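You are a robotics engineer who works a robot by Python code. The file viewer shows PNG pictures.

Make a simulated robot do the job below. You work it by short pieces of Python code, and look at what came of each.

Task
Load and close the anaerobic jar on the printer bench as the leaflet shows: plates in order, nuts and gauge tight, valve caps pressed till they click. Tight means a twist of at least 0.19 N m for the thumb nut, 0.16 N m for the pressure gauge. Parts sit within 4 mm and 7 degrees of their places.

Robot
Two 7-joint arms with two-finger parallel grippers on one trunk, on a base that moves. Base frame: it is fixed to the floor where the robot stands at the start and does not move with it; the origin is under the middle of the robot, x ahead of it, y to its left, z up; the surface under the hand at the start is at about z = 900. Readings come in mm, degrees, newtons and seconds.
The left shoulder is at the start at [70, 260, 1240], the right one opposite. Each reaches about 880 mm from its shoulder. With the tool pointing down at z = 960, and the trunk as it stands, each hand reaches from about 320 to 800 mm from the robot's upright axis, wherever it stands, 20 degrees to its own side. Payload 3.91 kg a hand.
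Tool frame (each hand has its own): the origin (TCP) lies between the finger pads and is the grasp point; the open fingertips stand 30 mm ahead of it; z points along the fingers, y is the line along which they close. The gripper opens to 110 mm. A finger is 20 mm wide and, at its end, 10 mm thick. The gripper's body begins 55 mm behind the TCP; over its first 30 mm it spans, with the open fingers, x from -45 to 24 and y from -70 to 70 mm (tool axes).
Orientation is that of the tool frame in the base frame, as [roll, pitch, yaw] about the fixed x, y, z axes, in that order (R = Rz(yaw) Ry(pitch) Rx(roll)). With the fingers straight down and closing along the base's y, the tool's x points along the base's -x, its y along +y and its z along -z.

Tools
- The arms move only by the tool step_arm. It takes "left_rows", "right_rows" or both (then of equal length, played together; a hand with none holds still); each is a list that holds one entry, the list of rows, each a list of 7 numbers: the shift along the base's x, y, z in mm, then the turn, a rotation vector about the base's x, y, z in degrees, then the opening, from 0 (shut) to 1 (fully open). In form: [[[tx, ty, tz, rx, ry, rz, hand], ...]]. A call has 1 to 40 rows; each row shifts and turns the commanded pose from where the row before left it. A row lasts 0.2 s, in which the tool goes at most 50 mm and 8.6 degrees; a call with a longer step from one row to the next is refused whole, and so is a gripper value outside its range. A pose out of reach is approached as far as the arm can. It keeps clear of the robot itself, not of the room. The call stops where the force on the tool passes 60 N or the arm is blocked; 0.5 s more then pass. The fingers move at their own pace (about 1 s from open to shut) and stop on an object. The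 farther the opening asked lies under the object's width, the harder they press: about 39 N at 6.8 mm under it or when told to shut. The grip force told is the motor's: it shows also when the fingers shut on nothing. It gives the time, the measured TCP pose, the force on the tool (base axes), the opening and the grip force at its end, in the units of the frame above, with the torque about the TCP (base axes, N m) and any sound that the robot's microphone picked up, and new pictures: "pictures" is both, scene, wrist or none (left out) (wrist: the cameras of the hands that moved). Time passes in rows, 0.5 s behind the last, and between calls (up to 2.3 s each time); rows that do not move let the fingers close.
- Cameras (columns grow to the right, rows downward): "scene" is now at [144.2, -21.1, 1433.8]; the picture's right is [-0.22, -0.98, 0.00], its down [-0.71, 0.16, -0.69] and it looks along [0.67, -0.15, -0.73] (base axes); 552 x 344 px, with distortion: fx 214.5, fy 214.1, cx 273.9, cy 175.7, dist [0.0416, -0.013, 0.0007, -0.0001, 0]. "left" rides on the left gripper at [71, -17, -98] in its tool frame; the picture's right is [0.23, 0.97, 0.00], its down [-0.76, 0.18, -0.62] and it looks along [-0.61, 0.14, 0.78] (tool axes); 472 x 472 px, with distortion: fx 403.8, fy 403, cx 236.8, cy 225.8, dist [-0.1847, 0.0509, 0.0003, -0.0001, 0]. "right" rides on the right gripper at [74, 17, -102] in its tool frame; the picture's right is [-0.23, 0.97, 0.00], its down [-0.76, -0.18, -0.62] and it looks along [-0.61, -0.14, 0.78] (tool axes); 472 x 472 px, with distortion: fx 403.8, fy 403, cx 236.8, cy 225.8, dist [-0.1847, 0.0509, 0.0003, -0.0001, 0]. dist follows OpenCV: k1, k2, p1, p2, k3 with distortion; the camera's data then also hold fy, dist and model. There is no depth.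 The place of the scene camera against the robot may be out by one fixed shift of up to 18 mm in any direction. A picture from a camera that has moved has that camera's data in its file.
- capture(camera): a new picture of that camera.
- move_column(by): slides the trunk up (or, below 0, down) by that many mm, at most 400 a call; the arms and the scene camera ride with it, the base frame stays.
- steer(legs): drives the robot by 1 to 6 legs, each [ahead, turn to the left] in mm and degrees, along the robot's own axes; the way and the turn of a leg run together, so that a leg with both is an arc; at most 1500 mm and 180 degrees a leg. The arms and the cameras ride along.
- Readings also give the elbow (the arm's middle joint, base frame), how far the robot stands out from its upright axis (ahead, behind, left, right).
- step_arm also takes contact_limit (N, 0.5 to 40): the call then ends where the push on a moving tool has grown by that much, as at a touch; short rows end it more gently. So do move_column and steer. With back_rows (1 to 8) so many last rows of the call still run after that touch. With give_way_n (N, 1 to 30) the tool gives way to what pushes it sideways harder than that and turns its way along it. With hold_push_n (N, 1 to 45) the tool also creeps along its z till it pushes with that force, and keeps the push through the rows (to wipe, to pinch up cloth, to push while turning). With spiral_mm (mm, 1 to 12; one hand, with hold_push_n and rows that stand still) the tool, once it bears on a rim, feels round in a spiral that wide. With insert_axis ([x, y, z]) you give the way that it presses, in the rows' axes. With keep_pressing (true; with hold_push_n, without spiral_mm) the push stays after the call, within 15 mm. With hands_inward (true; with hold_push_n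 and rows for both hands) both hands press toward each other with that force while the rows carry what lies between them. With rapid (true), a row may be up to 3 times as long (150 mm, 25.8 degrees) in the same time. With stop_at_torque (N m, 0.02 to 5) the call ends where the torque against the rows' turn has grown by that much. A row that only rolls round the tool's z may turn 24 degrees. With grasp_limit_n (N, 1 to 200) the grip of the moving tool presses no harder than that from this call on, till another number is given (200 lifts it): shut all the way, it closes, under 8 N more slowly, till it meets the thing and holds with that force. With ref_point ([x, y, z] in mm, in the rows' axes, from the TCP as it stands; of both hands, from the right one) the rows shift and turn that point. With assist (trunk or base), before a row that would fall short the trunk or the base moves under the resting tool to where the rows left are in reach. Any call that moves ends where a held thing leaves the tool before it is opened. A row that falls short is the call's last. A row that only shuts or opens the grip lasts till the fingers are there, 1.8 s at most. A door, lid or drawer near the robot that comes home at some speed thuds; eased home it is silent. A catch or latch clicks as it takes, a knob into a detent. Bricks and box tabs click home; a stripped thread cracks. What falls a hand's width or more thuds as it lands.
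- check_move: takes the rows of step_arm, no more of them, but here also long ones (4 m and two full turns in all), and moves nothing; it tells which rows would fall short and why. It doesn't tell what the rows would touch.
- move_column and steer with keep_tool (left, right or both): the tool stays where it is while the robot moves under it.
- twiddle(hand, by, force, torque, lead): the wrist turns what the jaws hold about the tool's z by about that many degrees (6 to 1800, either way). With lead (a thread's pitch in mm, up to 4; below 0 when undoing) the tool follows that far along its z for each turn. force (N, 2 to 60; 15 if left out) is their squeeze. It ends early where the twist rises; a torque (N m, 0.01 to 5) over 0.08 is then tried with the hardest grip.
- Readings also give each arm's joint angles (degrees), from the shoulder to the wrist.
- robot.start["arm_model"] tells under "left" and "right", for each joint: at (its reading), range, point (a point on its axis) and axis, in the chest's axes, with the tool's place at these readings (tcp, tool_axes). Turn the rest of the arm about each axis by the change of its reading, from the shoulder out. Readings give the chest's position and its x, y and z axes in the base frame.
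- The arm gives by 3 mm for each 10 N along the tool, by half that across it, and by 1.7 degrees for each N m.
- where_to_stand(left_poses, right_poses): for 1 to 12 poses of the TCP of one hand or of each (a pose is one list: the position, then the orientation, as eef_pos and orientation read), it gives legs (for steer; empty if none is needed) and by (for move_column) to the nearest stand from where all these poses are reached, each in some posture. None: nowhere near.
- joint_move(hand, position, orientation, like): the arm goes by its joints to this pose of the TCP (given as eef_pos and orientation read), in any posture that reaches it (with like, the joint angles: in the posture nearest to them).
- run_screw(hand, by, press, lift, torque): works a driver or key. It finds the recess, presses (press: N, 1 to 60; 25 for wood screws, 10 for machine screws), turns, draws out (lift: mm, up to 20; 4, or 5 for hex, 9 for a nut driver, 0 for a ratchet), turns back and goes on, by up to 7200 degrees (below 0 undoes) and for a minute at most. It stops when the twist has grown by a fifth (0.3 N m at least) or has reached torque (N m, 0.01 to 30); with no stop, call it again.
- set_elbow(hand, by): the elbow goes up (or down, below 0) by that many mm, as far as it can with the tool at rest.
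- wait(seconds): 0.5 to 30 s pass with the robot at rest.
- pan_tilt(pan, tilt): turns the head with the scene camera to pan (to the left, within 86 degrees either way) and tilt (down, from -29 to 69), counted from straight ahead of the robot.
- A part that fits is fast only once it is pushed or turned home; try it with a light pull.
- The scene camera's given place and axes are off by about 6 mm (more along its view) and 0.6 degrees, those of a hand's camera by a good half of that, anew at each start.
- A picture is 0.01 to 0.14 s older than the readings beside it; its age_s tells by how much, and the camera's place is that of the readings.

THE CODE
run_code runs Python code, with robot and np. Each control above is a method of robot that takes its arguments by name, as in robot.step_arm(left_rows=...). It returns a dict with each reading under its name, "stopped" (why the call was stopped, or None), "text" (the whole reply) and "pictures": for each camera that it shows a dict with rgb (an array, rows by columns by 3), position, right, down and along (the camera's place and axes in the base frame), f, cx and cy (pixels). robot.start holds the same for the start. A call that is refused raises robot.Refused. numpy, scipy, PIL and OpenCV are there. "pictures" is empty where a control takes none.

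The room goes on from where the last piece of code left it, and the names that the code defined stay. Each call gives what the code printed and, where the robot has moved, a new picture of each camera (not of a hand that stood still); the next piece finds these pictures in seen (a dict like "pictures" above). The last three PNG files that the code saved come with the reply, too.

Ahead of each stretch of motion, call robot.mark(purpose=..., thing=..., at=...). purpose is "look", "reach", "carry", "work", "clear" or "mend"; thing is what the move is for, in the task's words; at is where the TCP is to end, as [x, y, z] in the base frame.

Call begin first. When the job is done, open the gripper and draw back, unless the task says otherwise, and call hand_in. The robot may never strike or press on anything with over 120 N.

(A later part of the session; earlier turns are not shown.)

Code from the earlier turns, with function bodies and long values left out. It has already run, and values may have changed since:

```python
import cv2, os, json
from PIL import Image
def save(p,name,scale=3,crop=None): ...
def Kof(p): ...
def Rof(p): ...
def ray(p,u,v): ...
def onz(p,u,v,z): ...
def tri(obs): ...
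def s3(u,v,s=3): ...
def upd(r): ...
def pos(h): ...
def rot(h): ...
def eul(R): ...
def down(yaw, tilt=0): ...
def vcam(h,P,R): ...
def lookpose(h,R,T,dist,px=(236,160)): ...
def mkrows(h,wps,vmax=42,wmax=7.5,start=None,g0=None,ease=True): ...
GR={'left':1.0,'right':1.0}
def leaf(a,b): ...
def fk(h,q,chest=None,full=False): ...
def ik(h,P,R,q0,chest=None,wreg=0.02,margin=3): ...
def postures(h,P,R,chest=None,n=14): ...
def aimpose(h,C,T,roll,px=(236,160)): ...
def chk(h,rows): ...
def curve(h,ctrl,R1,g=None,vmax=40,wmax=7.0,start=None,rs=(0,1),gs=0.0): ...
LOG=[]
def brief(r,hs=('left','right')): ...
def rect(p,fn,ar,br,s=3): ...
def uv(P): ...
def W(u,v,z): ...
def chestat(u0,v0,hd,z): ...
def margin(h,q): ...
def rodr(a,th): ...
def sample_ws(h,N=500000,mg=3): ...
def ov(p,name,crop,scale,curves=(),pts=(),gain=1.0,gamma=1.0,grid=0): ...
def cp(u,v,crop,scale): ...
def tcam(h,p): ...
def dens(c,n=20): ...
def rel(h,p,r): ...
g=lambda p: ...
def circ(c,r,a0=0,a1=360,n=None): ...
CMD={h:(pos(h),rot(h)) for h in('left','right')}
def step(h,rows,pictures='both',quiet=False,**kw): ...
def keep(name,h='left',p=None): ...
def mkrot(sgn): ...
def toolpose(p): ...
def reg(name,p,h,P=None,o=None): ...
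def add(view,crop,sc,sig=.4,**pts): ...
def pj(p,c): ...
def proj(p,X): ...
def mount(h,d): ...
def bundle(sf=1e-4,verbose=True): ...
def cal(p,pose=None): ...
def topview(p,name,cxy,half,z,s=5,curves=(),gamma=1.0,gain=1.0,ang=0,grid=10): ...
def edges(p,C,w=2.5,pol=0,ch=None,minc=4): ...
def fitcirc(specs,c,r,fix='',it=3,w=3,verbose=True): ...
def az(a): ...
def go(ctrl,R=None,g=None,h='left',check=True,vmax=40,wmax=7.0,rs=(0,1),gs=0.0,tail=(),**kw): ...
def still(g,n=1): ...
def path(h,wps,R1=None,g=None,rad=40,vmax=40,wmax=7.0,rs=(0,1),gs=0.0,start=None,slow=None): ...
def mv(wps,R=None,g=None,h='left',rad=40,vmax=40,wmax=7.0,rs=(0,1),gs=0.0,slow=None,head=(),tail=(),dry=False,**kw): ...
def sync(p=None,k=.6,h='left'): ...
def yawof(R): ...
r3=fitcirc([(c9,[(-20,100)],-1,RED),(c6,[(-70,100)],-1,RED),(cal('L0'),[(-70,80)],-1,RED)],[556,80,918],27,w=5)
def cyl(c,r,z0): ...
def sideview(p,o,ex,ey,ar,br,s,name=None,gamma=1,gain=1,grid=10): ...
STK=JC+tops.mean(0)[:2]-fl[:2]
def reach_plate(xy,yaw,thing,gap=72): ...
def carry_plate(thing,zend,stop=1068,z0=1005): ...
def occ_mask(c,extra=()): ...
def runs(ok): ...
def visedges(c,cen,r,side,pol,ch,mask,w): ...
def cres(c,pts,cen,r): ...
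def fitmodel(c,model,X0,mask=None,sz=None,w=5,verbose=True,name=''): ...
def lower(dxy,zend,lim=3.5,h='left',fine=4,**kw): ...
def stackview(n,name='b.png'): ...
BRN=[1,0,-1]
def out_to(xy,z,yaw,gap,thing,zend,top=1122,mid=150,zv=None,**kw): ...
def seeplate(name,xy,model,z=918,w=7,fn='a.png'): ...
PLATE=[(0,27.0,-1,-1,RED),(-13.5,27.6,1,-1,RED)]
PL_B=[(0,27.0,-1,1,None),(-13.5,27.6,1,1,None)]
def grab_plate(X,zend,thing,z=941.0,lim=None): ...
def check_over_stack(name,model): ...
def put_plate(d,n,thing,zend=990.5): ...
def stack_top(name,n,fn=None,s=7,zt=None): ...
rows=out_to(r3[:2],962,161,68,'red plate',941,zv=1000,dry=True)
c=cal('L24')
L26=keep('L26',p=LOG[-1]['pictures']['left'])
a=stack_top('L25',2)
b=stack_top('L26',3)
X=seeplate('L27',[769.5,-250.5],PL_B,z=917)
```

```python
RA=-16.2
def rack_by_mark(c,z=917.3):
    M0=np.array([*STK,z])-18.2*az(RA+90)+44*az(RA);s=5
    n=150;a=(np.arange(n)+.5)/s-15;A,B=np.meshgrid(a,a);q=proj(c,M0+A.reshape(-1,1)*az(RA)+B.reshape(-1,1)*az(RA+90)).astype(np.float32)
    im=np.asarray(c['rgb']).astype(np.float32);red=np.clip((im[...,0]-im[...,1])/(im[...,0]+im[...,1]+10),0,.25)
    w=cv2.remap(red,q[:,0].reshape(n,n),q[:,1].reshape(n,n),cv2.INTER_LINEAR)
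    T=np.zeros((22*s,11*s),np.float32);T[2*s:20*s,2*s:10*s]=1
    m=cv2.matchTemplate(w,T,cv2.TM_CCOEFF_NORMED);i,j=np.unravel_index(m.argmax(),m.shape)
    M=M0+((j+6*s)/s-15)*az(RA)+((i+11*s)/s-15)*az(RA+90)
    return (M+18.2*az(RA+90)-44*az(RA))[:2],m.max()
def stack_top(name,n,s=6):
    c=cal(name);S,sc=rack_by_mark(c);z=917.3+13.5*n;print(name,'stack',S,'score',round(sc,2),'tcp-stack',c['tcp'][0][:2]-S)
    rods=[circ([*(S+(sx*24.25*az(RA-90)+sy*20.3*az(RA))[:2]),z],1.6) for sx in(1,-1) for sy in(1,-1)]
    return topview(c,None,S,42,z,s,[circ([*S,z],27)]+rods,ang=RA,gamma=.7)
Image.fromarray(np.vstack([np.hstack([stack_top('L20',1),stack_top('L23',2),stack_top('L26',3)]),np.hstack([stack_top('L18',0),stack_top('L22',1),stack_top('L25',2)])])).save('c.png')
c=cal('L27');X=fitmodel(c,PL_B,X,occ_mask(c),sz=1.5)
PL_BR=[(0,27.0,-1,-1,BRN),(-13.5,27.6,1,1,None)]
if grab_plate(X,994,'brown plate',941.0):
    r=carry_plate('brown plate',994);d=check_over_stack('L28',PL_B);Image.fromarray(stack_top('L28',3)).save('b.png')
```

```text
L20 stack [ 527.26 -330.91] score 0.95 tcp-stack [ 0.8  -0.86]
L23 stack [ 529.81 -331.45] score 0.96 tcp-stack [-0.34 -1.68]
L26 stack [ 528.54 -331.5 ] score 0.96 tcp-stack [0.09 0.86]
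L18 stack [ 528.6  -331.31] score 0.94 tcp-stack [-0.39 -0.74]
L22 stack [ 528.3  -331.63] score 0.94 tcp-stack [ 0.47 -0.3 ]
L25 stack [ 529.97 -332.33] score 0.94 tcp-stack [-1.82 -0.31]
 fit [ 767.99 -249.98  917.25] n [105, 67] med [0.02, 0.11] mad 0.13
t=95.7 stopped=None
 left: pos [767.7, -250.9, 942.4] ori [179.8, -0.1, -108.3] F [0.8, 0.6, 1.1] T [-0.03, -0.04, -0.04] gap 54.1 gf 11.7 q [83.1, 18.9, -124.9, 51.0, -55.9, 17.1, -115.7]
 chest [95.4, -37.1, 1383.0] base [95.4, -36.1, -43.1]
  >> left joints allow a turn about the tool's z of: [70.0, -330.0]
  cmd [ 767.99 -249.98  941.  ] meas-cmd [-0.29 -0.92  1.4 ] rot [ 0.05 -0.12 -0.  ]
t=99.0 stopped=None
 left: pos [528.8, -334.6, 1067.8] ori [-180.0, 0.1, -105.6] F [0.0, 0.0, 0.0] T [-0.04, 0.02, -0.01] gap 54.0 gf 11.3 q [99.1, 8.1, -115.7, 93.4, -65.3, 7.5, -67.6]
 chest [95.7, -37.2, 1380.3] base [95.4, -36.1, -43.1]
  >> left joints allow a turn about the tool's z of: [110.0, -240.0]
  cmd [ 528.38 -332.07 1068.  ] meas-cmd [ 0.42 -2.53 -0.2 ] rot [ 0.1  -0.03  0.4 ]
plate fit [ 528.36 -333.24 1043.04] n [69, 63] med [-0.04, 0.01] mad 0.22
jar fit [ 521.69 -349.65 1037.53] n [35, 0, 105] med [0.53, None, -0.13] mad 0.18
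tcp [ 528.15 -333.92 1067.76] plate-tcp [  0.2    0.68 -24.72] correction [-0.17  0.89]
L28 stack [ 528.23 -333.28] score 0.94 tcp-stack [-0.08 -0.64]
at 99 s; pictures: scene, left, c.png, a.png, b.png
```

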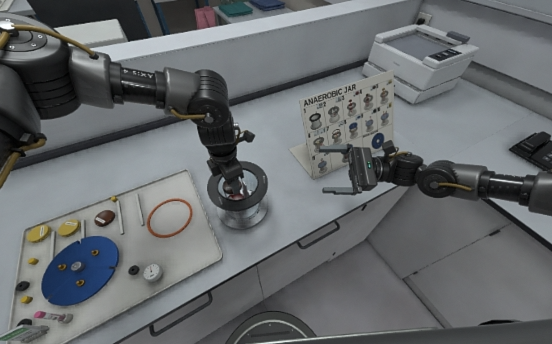

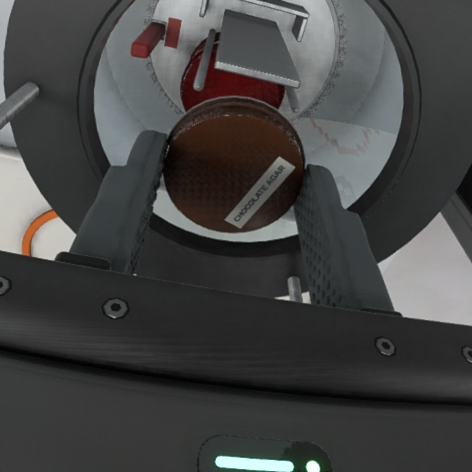

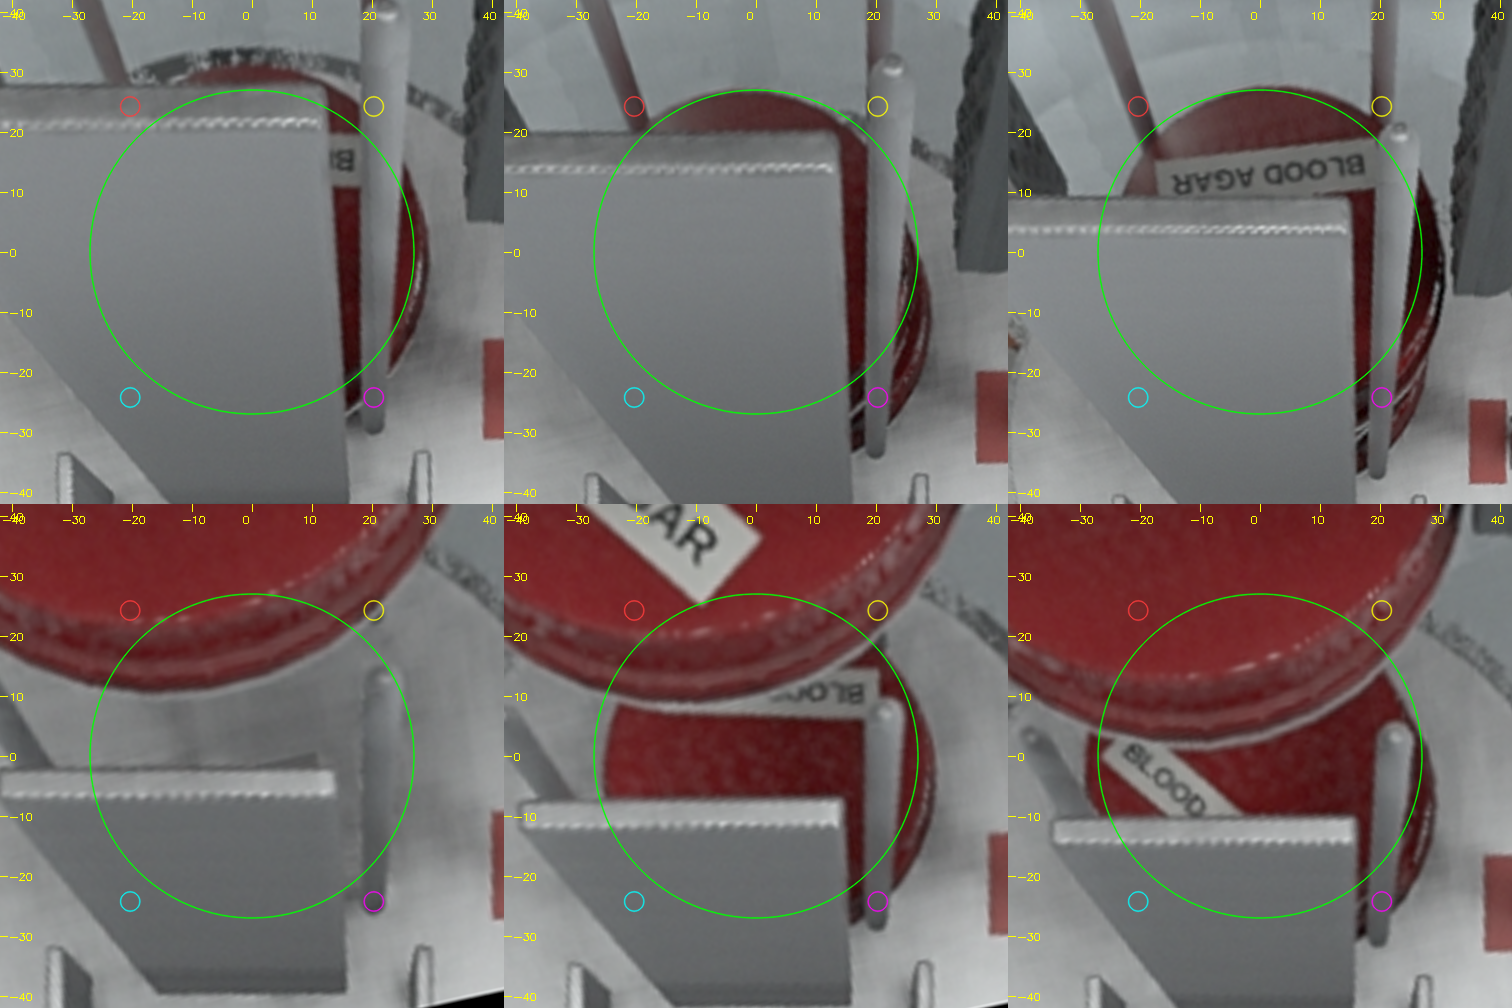

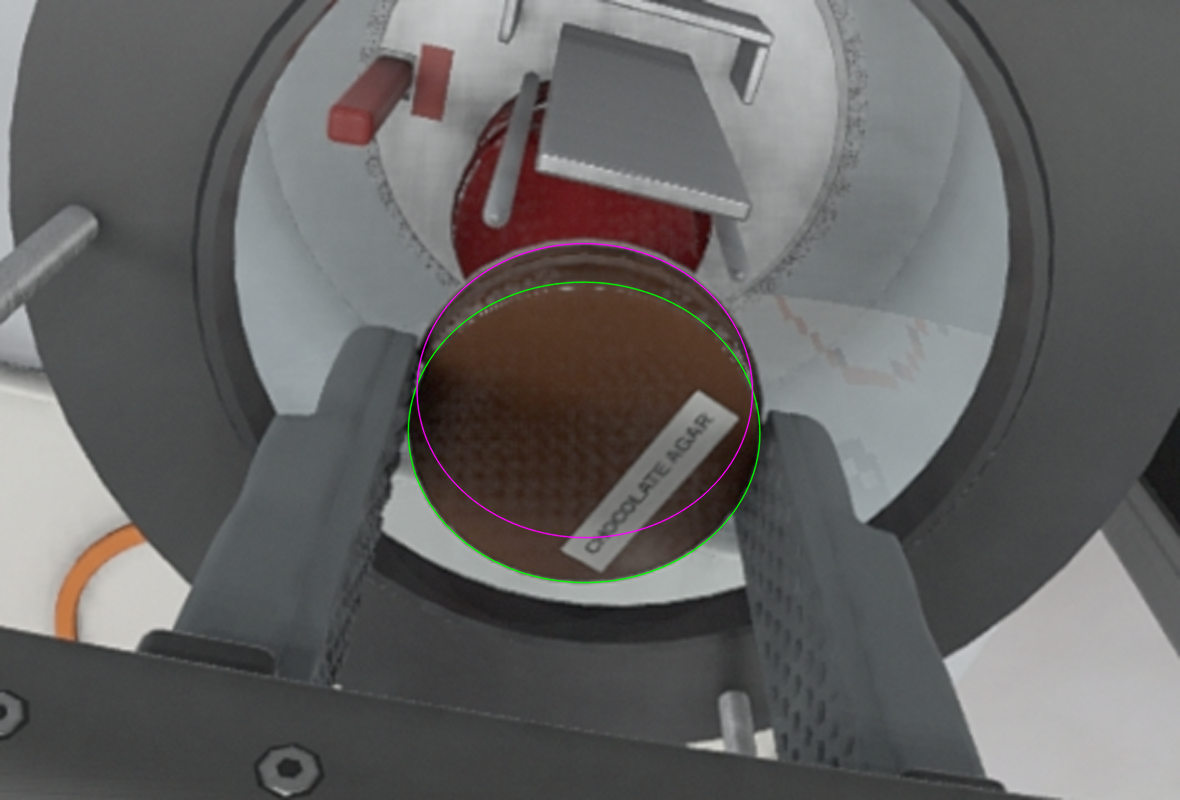

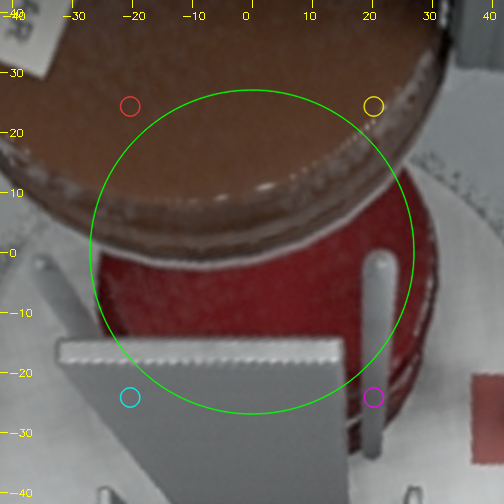

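```python
O12=keep('O12','right')
def rtop(name,z,s=11,half=34,circs=(),gamma=.6,gain=1.0):
    c=cal(name);S,sc=rack_by_mark(c);S=np.array([*S,0])
    return topview(c,None,S[:2],half,z,s,[circ(S+x*az(RA)+y*az(RA+90)+[0,0,zz],r) for x,y,zz,r in circs],ang=RA,gamma=gamma,gain=gain)
p1,p2,p3=(1.7,-2),(-1.7,-1),(2.2,.7)
def pc(p,n): return [(*p,917.3+13.5*n,27),(*p,917.3+13.5*n-9,27.7)]
a=rtop('L22',930.8,circs=pc(p1,1));b=rtop('L25',944.3,circs=pc(p2,2));c_=rtop('L23',944.3,circs=pc(p2,2));d_=rtop('L28',957.8,circs=pc(p3,3))
Image.fromarray(np.vstack([np.hstack([a,b]),np.hstack([c_,d_])])).save('a.png')
o=cal('O12');S=np.array([528.3,-332,0])
cur=[circ(S+p[0]*az(RA)+p[1]*az(RA+90)+[0,0,917.3+13.5*n],27.6,110,250) for n,p in enumerate((p1,p2,p3))]
cur+=[dens([S+sx*20.3*az(RA)+sy*24.25*az(RA+90)+[0,0,z] for z in(917.3,1020)]) for sx,sy in((-1,1),(-1,-1))]
Image.fromarray(np.hstack([ov(o,None,(195,160,265,240),11,gamma=.7),ov(o,None,(195,160,265,240),11,cur,gamma=.7)])).save('b.png')
```

```text
at 99 s; pictures: a.png, b.png
```

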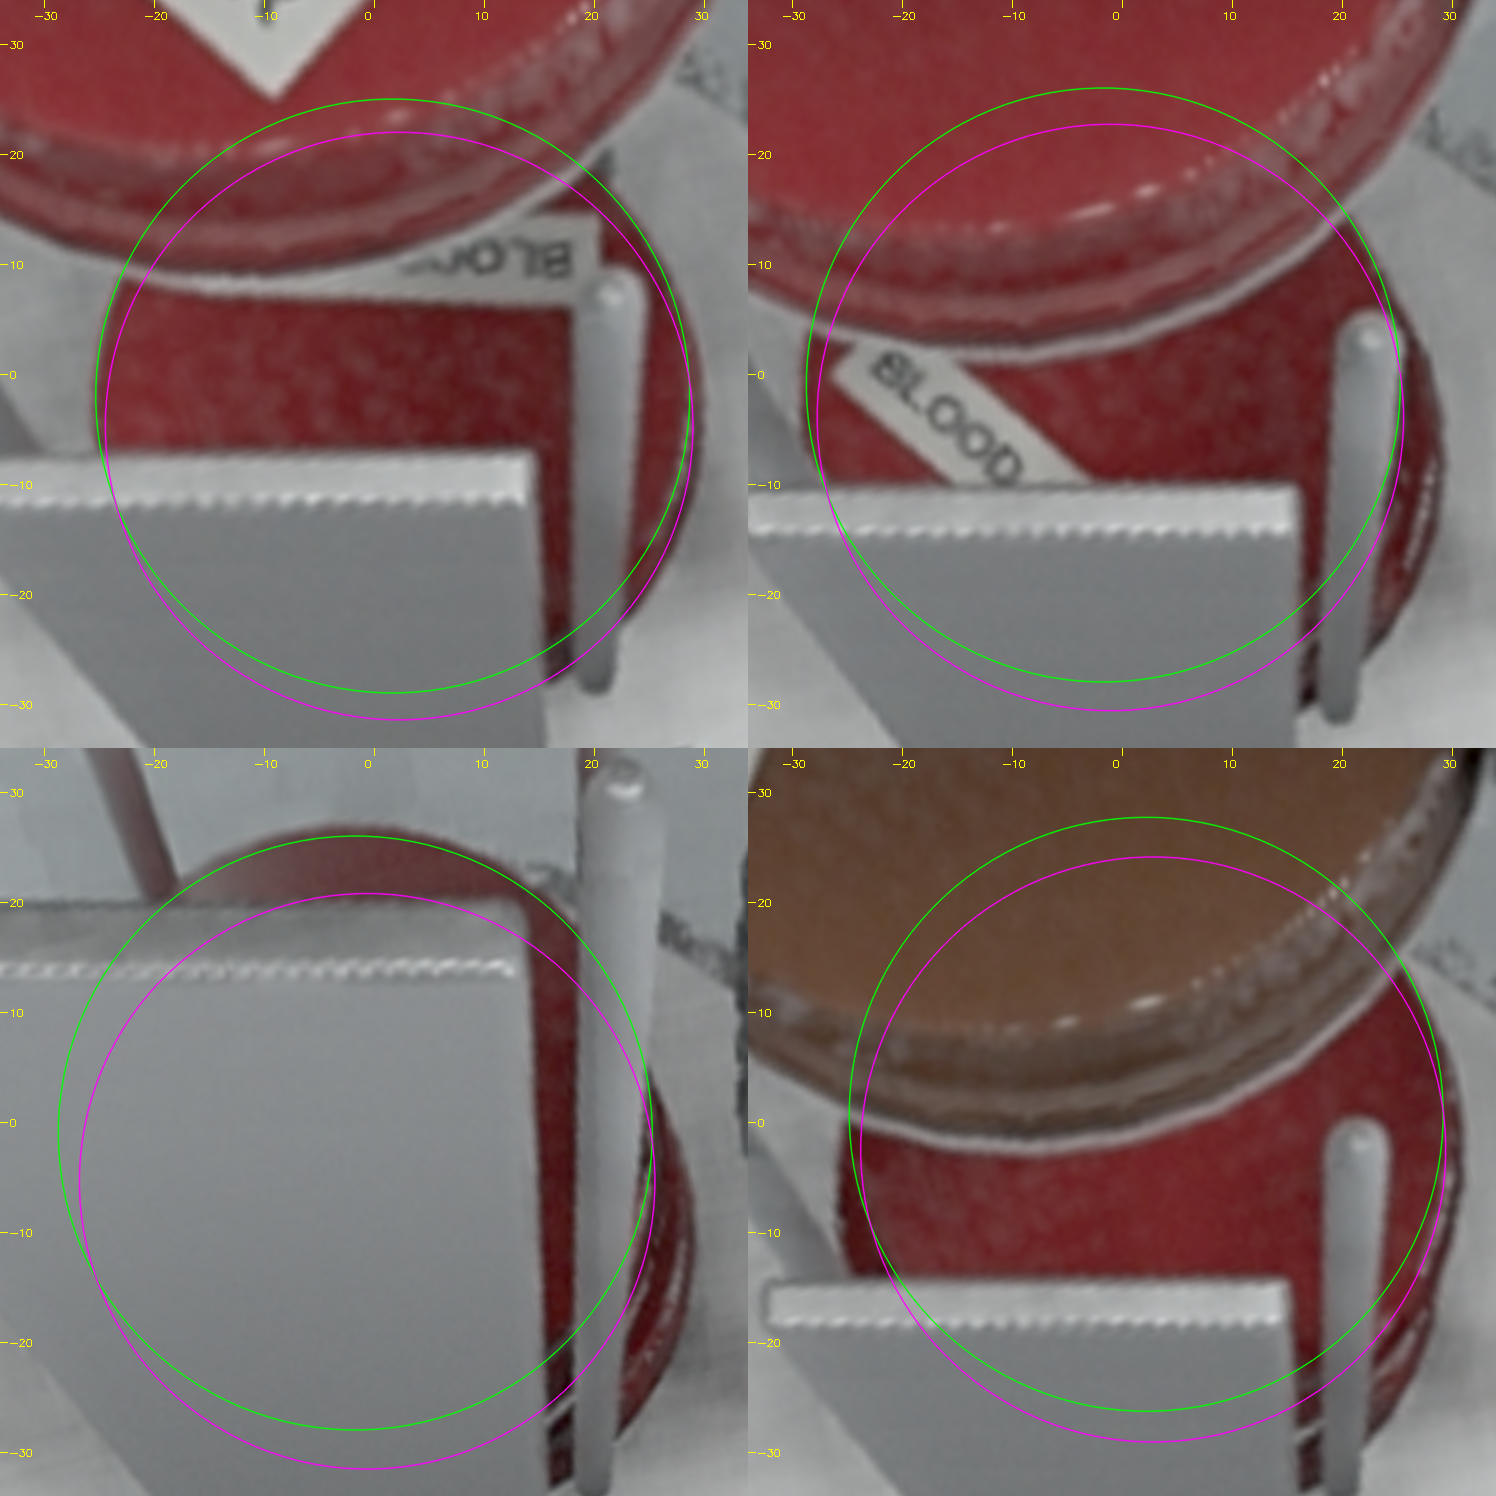

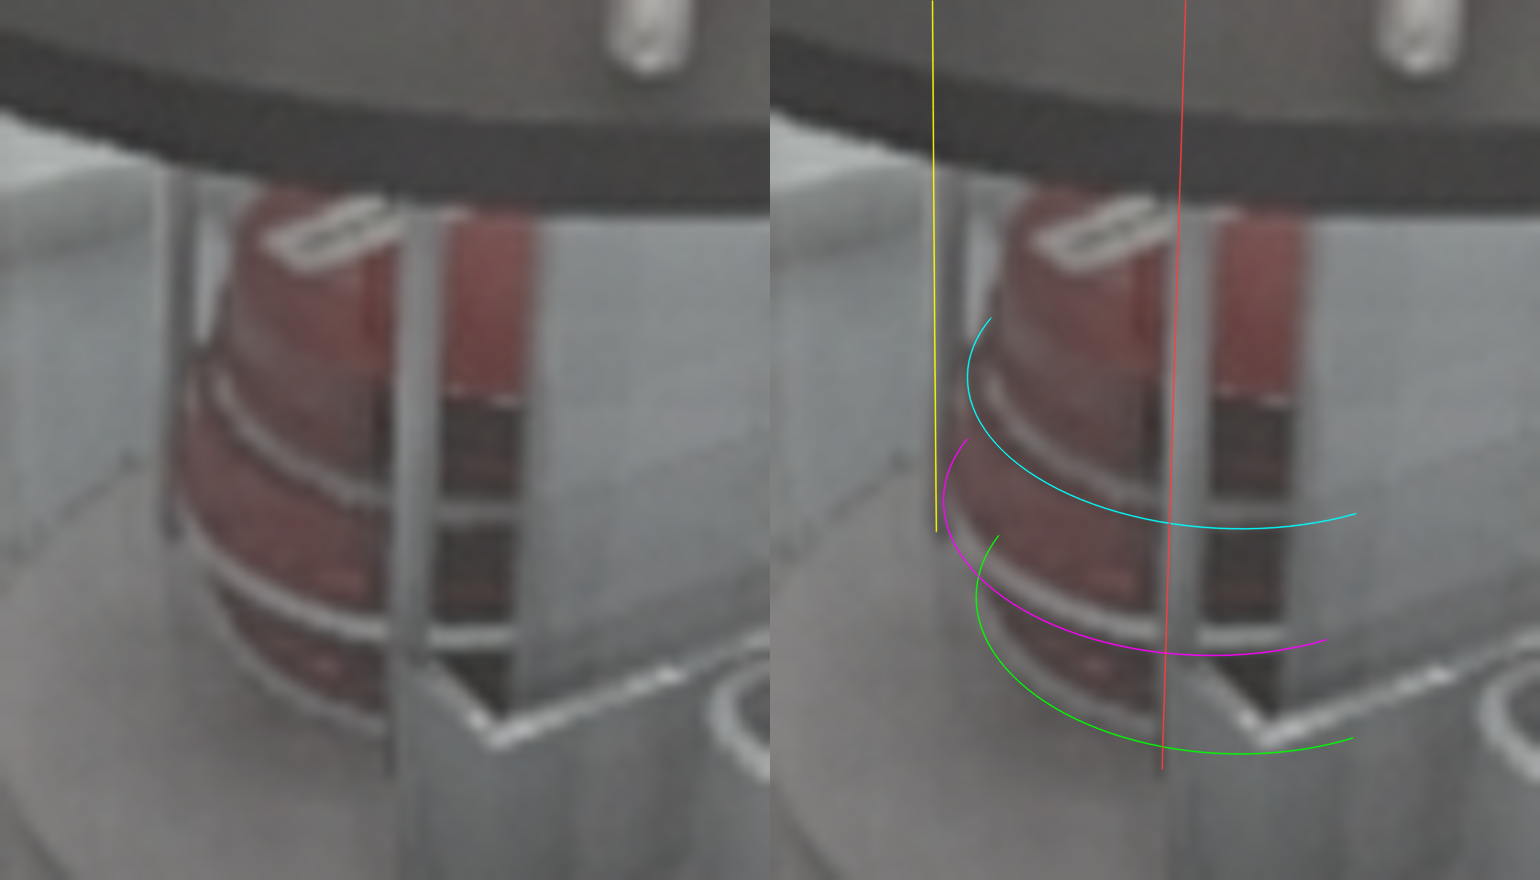

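```python
def set_plate(d,n,thing,zc,dx=1.2):
    g=GR['left'];z0=CMD['left'][0][2];sh=dx*az(RA)
    rows=[[d[0],d[1],-4,0,0,0,g]];D=z0-4-(zc+5)
    if D>22:
        rows+=[[0,0,-9,0,0,0,g]]*2;D-=18
    k=int(np.ceil(D/14));rows+=[[sh[0]/k,sh[1]/k,-D/k,0,0,0,g]]*k+[[0,0,-2,0,0,0,g]]*4
    r=step('left',[[float(x) for x in w] for w in rows],contact_limit=2.5,pictures=None)
    ok=pos('left')[2]<zc+4
    if ok:
        robot.mark(purpose='clear',thing=thing,at=[*STK.tolist(),1120])
        r=step('left',still(61/110),quiet=True)
    p=keep('P%d'%n);sync(p,1.0);print('tcp',CMD['left'][0])
    Image.fromarray(stack_top('P%d'%n,n,9)).save('c.png');stackview(n);return ok
set_plate((0,.3),4,'brown plate',993.5)
```

```text
t=102.8 stopped=stopped in row 10 (left hand): the force on the tool changed by as much as was asked; the commanded pose now lies on the row's line, as far along as the tool got
 left: pos [529.7, -332.4, 999.1] ori [-180.0, 0.1, -105.6] F [-0.3, 0.2, 1.6] T [0.03, 0.02, 0.01] gap 54.0 gf 11.8 q [91.6, 6.7, -119.0, 87.8, -61.4, 2.6, -71.1]
 chest [95.9, -36.8, 1380.3] base [95.4, -36.1, -43.1]
  >> left joints allow a turn about the tool's z of: [110.0, -250.0]
  >> stopped in row 10 (left hand): the force on the tool changed by as much as was asked; the commanded pose now lies on the row's line, as far along as the tool got
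  cmd [ 529.3  -333.96  990.5 ] meas-cmd [0.4  1.56 8.6 ] rot [0.01 0.05 0.06]
tcp [ 529.56 -332.35  998.33]
P4 stack [ 528.3  -331.63] score 0.96 tcp-stack [ 1.27 -0.71]
at 103 s; pictures: scene, left, c.png, b.png
```

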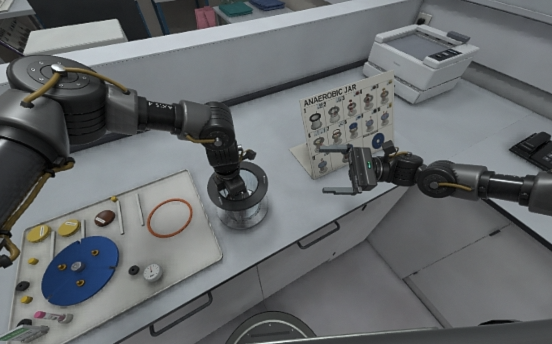

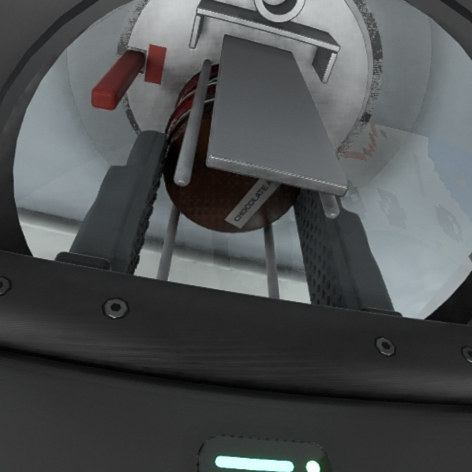

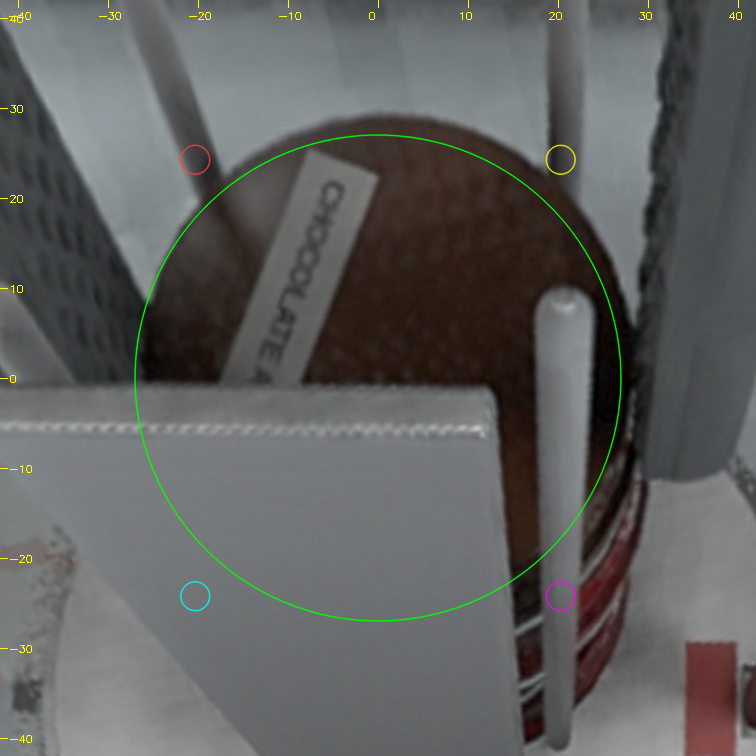

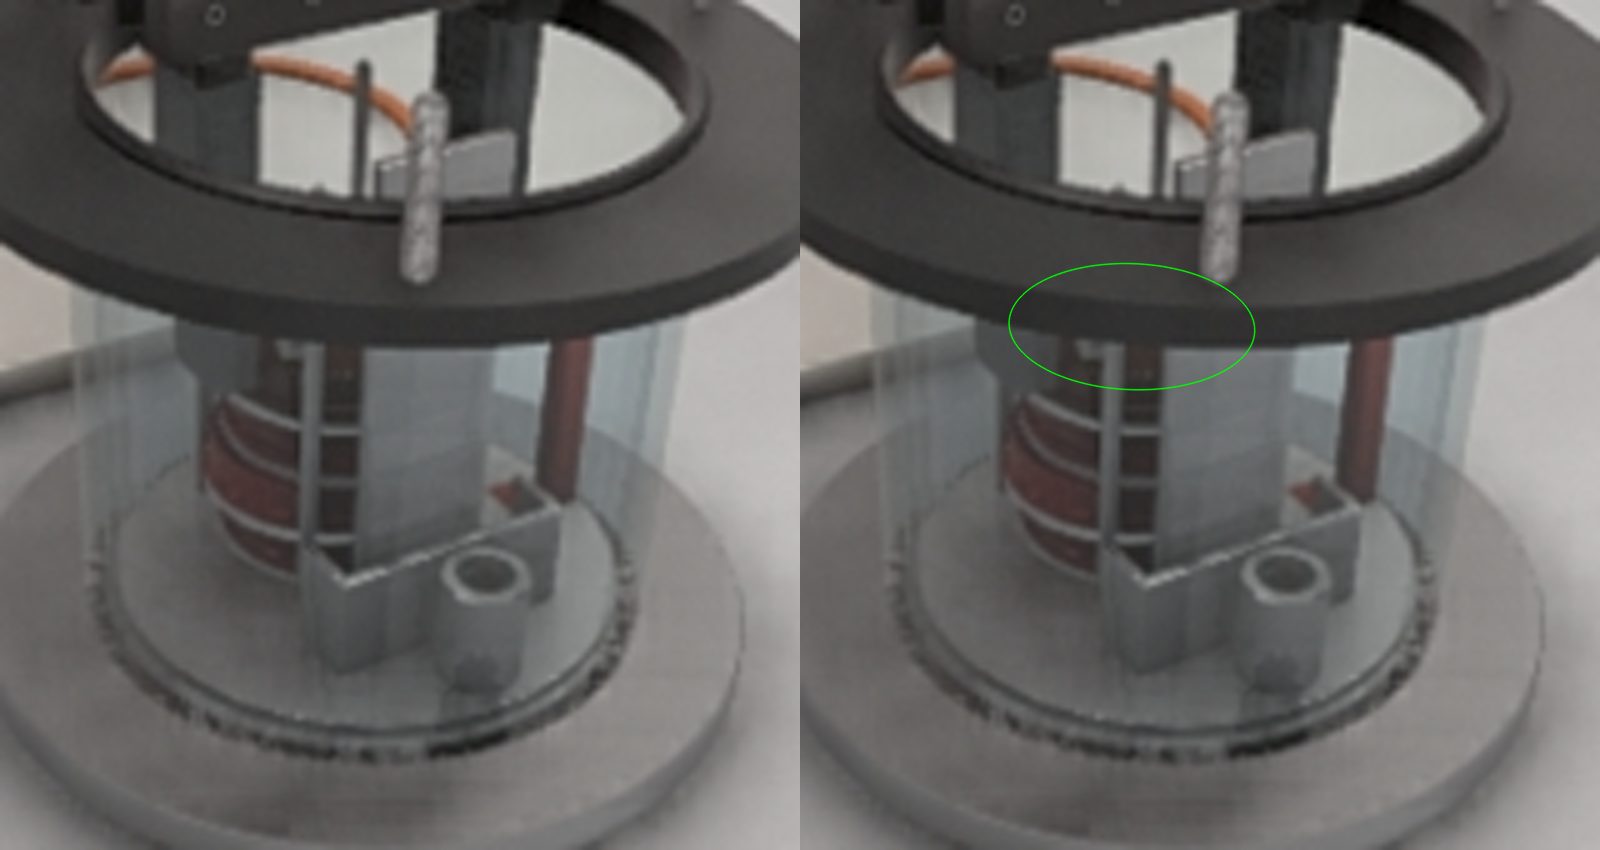

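```python
def rimg(c,cen,z,half=32,s=8):
    n=int(2*half*s);a=(np.arange(n)+.5)/s-half;A,B=np.meshgrid(a,-a)
    q=proj(c,np.array([cen[0],cen[1],z])+A.reshape(-1,1)*az(RA)+B.reshape(-1,1)*az(RA+90)).astype(np.float32)
    return cv2.remap(np.asarray(c['rgb']),q[:,0].reshape(n,n),q[:,1].reshape(n,n),cv2.INTER_CUBIC)
ims=[]
for hand,stk,n in(('L18','L22',1),('L22','L25',2),('L25','L26',3)):
    c=cal(hand);P=c['tcp'][0];pl=fitmodel(c,PLATE,P-[0,0,24],occ_mask(c),sz=1,verbose=False)
    A=rimg(c,pl,pl[2]);c2=cal(stk);S,_=rack_by_mark(c2,917.6);B=rimg(c2,S,917.6+14*n)
    ims.append(np.vstack([A,B]))
im=np.hstack(ims).astype(np.float32);im=(255*(im/255)**.6).astype(np.uint8)
for i in range(3):
    for j in range(2): cv2.drawMarker(im,(256+512*i,256+512*j),(0,255,0),0,15);cv2.circle(im,(256+512*i,256+512*j),216,(0,255,0))
Image.fromarray(im).save('a.png')
```

```text
at 103 s; pictures: a.png
```

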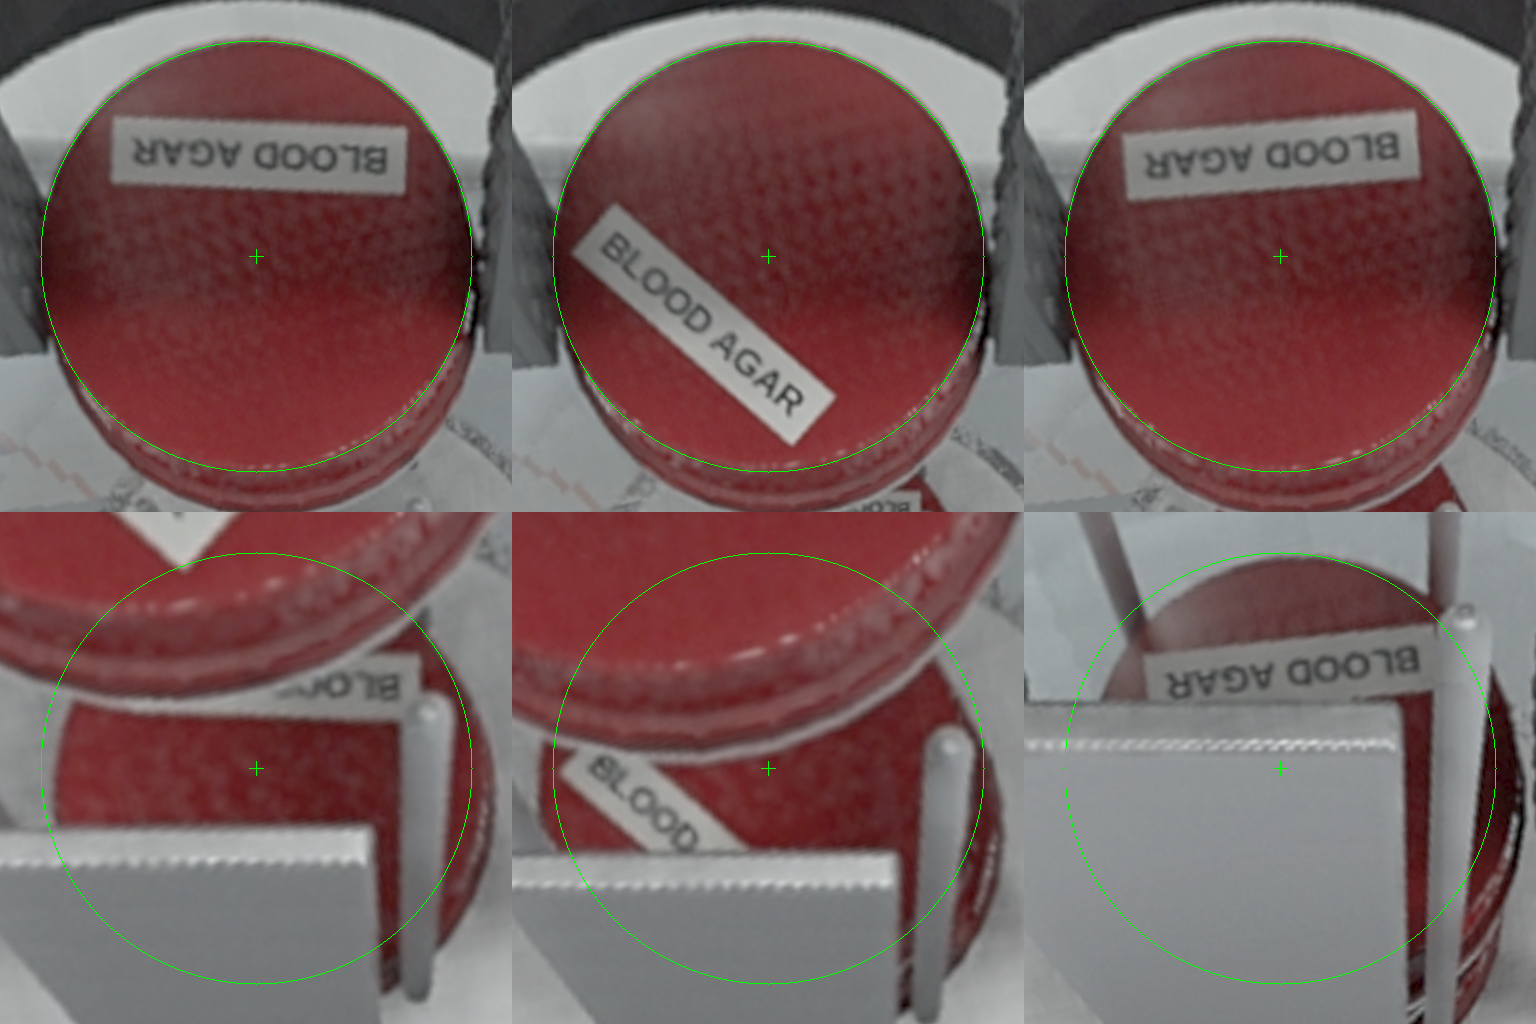

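```python
robot.mark(purpose='mend',thing='red plate',at=[528.6,-332,988])
r=step('left',still(62/110),quiet=True,pictures=None)
sh=-1.0*az(RA);g=62/110
r=step('left',[[sh[0],sh[1],-3,0,0,0,g],[0,0,-3,0,0,0,g],[0,0,-2.5,0,0,0,g],[0,0,-2.2,0,0,0,g]],contact_limit=2.5)
p=keep('P4b',p=r['pictures']['left']);sync(p,1.0)
c=cal('P4b');S,_=rack_by_mark(c,917.6);dd=np.r_[c['tcp'][0][:2]-S,0];print('tcp',c['tcp'][0],'in rack axes',dd@az(RA),dd@az(RA+90))
Image.fromarray(stack_top('P4b',4.15,9)).save('c.png');stackview(4)
```

```text
t=105.1 stopped=stopped in row 4 (left hand): the force on the tool changed by as much as was asked; the commanded pose now lies on the row's line, as far along as the tool got
 left: pos [530.2, -331.8, 988.6] ori [179.9, 0.1, -105.6] F [0.5, 0.9, 0.9] T [-0.01, 0.01, 0.01] gap 61.8 gf 0.0 q [90.5, 6.4, -119.5, 86.8, -60.8, 2.0, -71.7]
 chest [95.9, -36.8, 1380.3] base [95.4, -36.1, -43.1]
  >> left joints allow a turn about the tool's z of: [110.0, -250.0]
  >> stopped in row 4 (left hand): the force on the tool changed by as much as was asked; the commanded pose now lies on the row's line, as far along as the tool got
  cmd [ 528.6  -332.07  987.63] meas-cmd [1.6  0.27 0.97] rot [0.01 0.11 0.05]
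tcp [ 529.35 -332.03  988.84] in rack axes 1.117797334607679 -0.6871925647500998
P4b stack [ 528.66 -331.11] score 0.96 tcp-stack [ 0.69 -0.92]
at 105 s; pictures: scene, left, c.png, b.png
```

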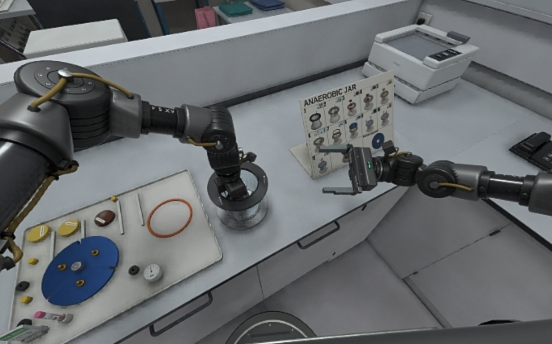

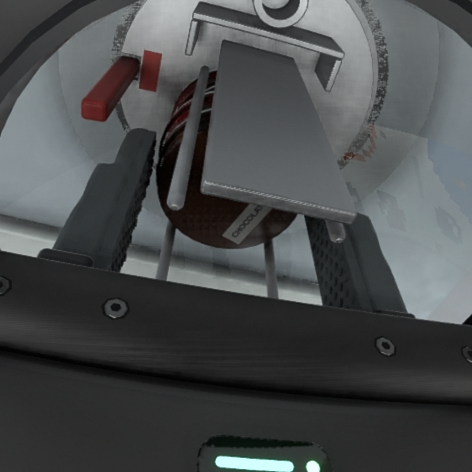

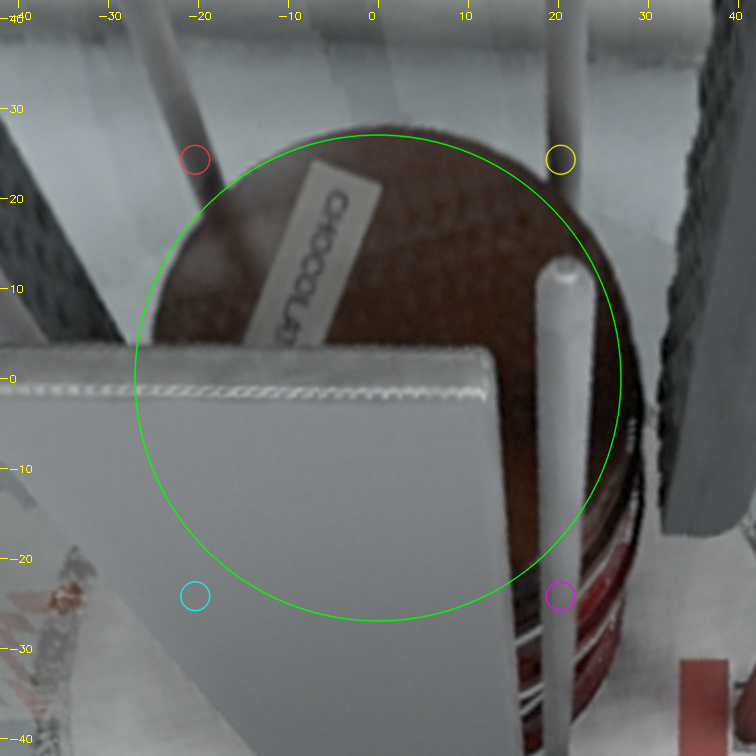

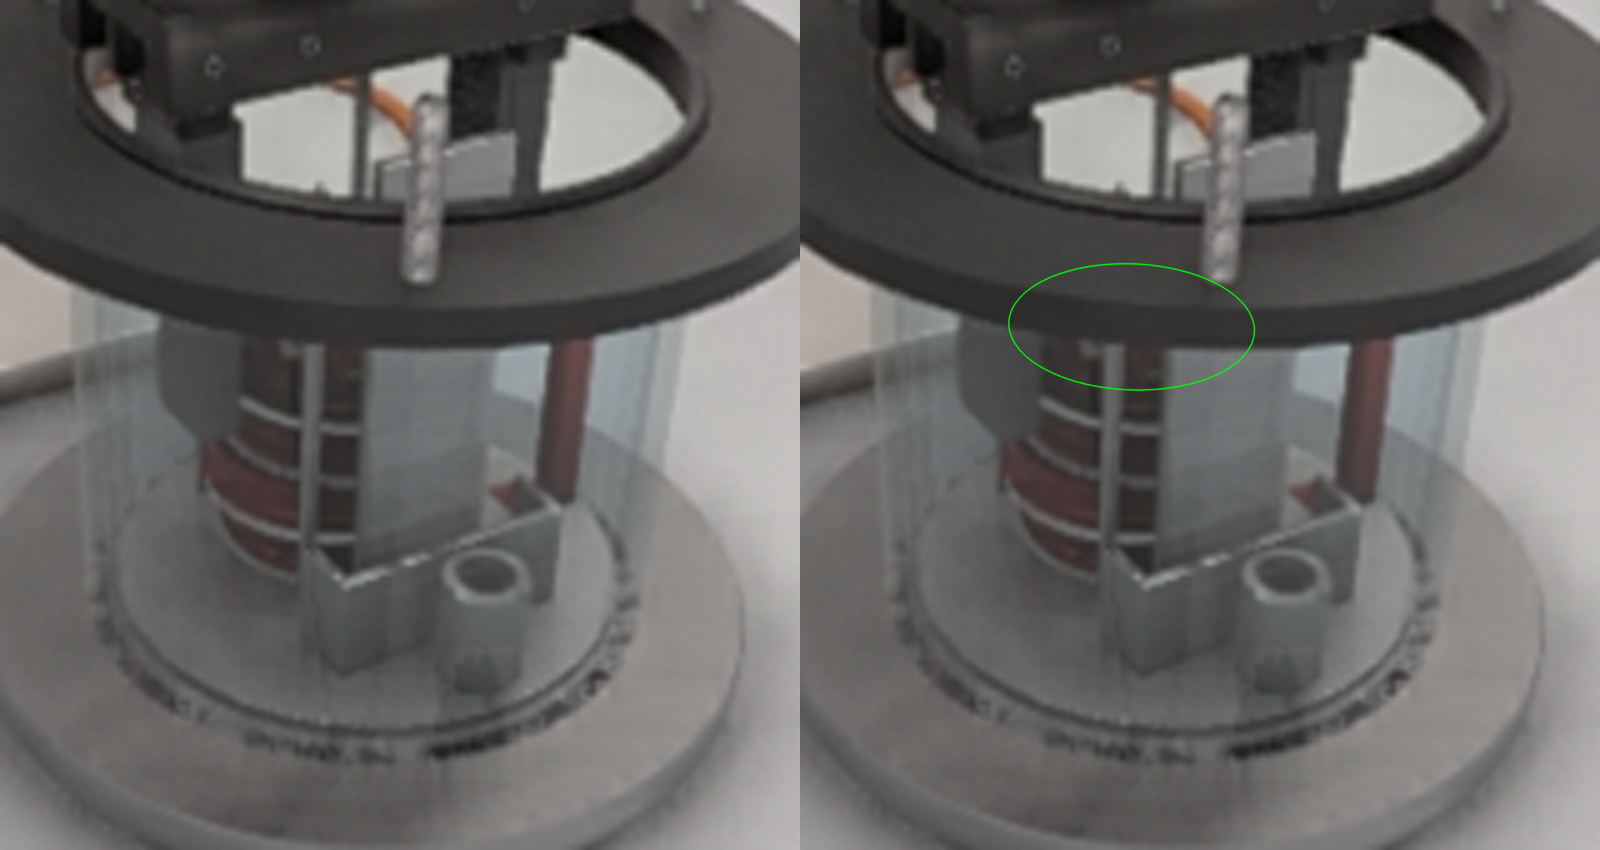

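```python
sh=-1.3*az(RA)
r=step('left',[[sh[0],sh[1],.2,0,0,0,0]]+still(0),grasp_limit_n=10)
p=keep('P4c',p=r['pictures']['left']);sync(p,1.0)
c=cal('P4c');S,_=rack_by_mark(c,917.6);dd=np.r_[c['tcp'][0][:2]-S,0];print('tcp',c['tcp'][0],'in rack axes',dd@az(RA),dd@az(RA+90))
Image.fromarray(np.hstack([stack_top('P4b',3.15,9),stack_top('P4c',3.15,9)])).save('c.png')
O13=keep('O13','right')
Image.fromarray(np.hstack([ov(O12,None,(195,160,265,240),11,gamma=.7),ov(O13,None,(195,160,265,240),11,gamma=.7)])).save('b.png')
```

```text
t=105.9 stopped=None
 left: pos [528.5, -331.0, 988.1] ori [179.9, 0.1, -105.6] F [0.1, 0.3, -0.7] T [0.02, 0.0, -0.01] gap 55.7 gf 8.8 q [90.4, 6.4, -119.4, 87.0, -60.8, 2.0, -71.5]
 chest [95.9, -36.8, 1380.3] base [95.4, -36.1, -43.1]
  >> left joints allow a turn about the tool's z of: [110.0, -250.0]
  cmd [ 528.1  -331.67  989.04] meas-cmd [ 0.4   0.67 -0.94] rot [-0.02  0.04  0.04]
tcp [ 528.34 -331.47  988.7 ] in rack axes -0.4022584251225882 -0.2253315213327373
P4b stack [ 528.66 -331.11] score 0.96 tcp-stack [ 0.69 -0.92]
P4c stack [ 528.79 -331.36] score 0.96 tcp-stack [-0.45 -0.1 ]
at 106 s; pictures: scene, left, c.png, b.png
```

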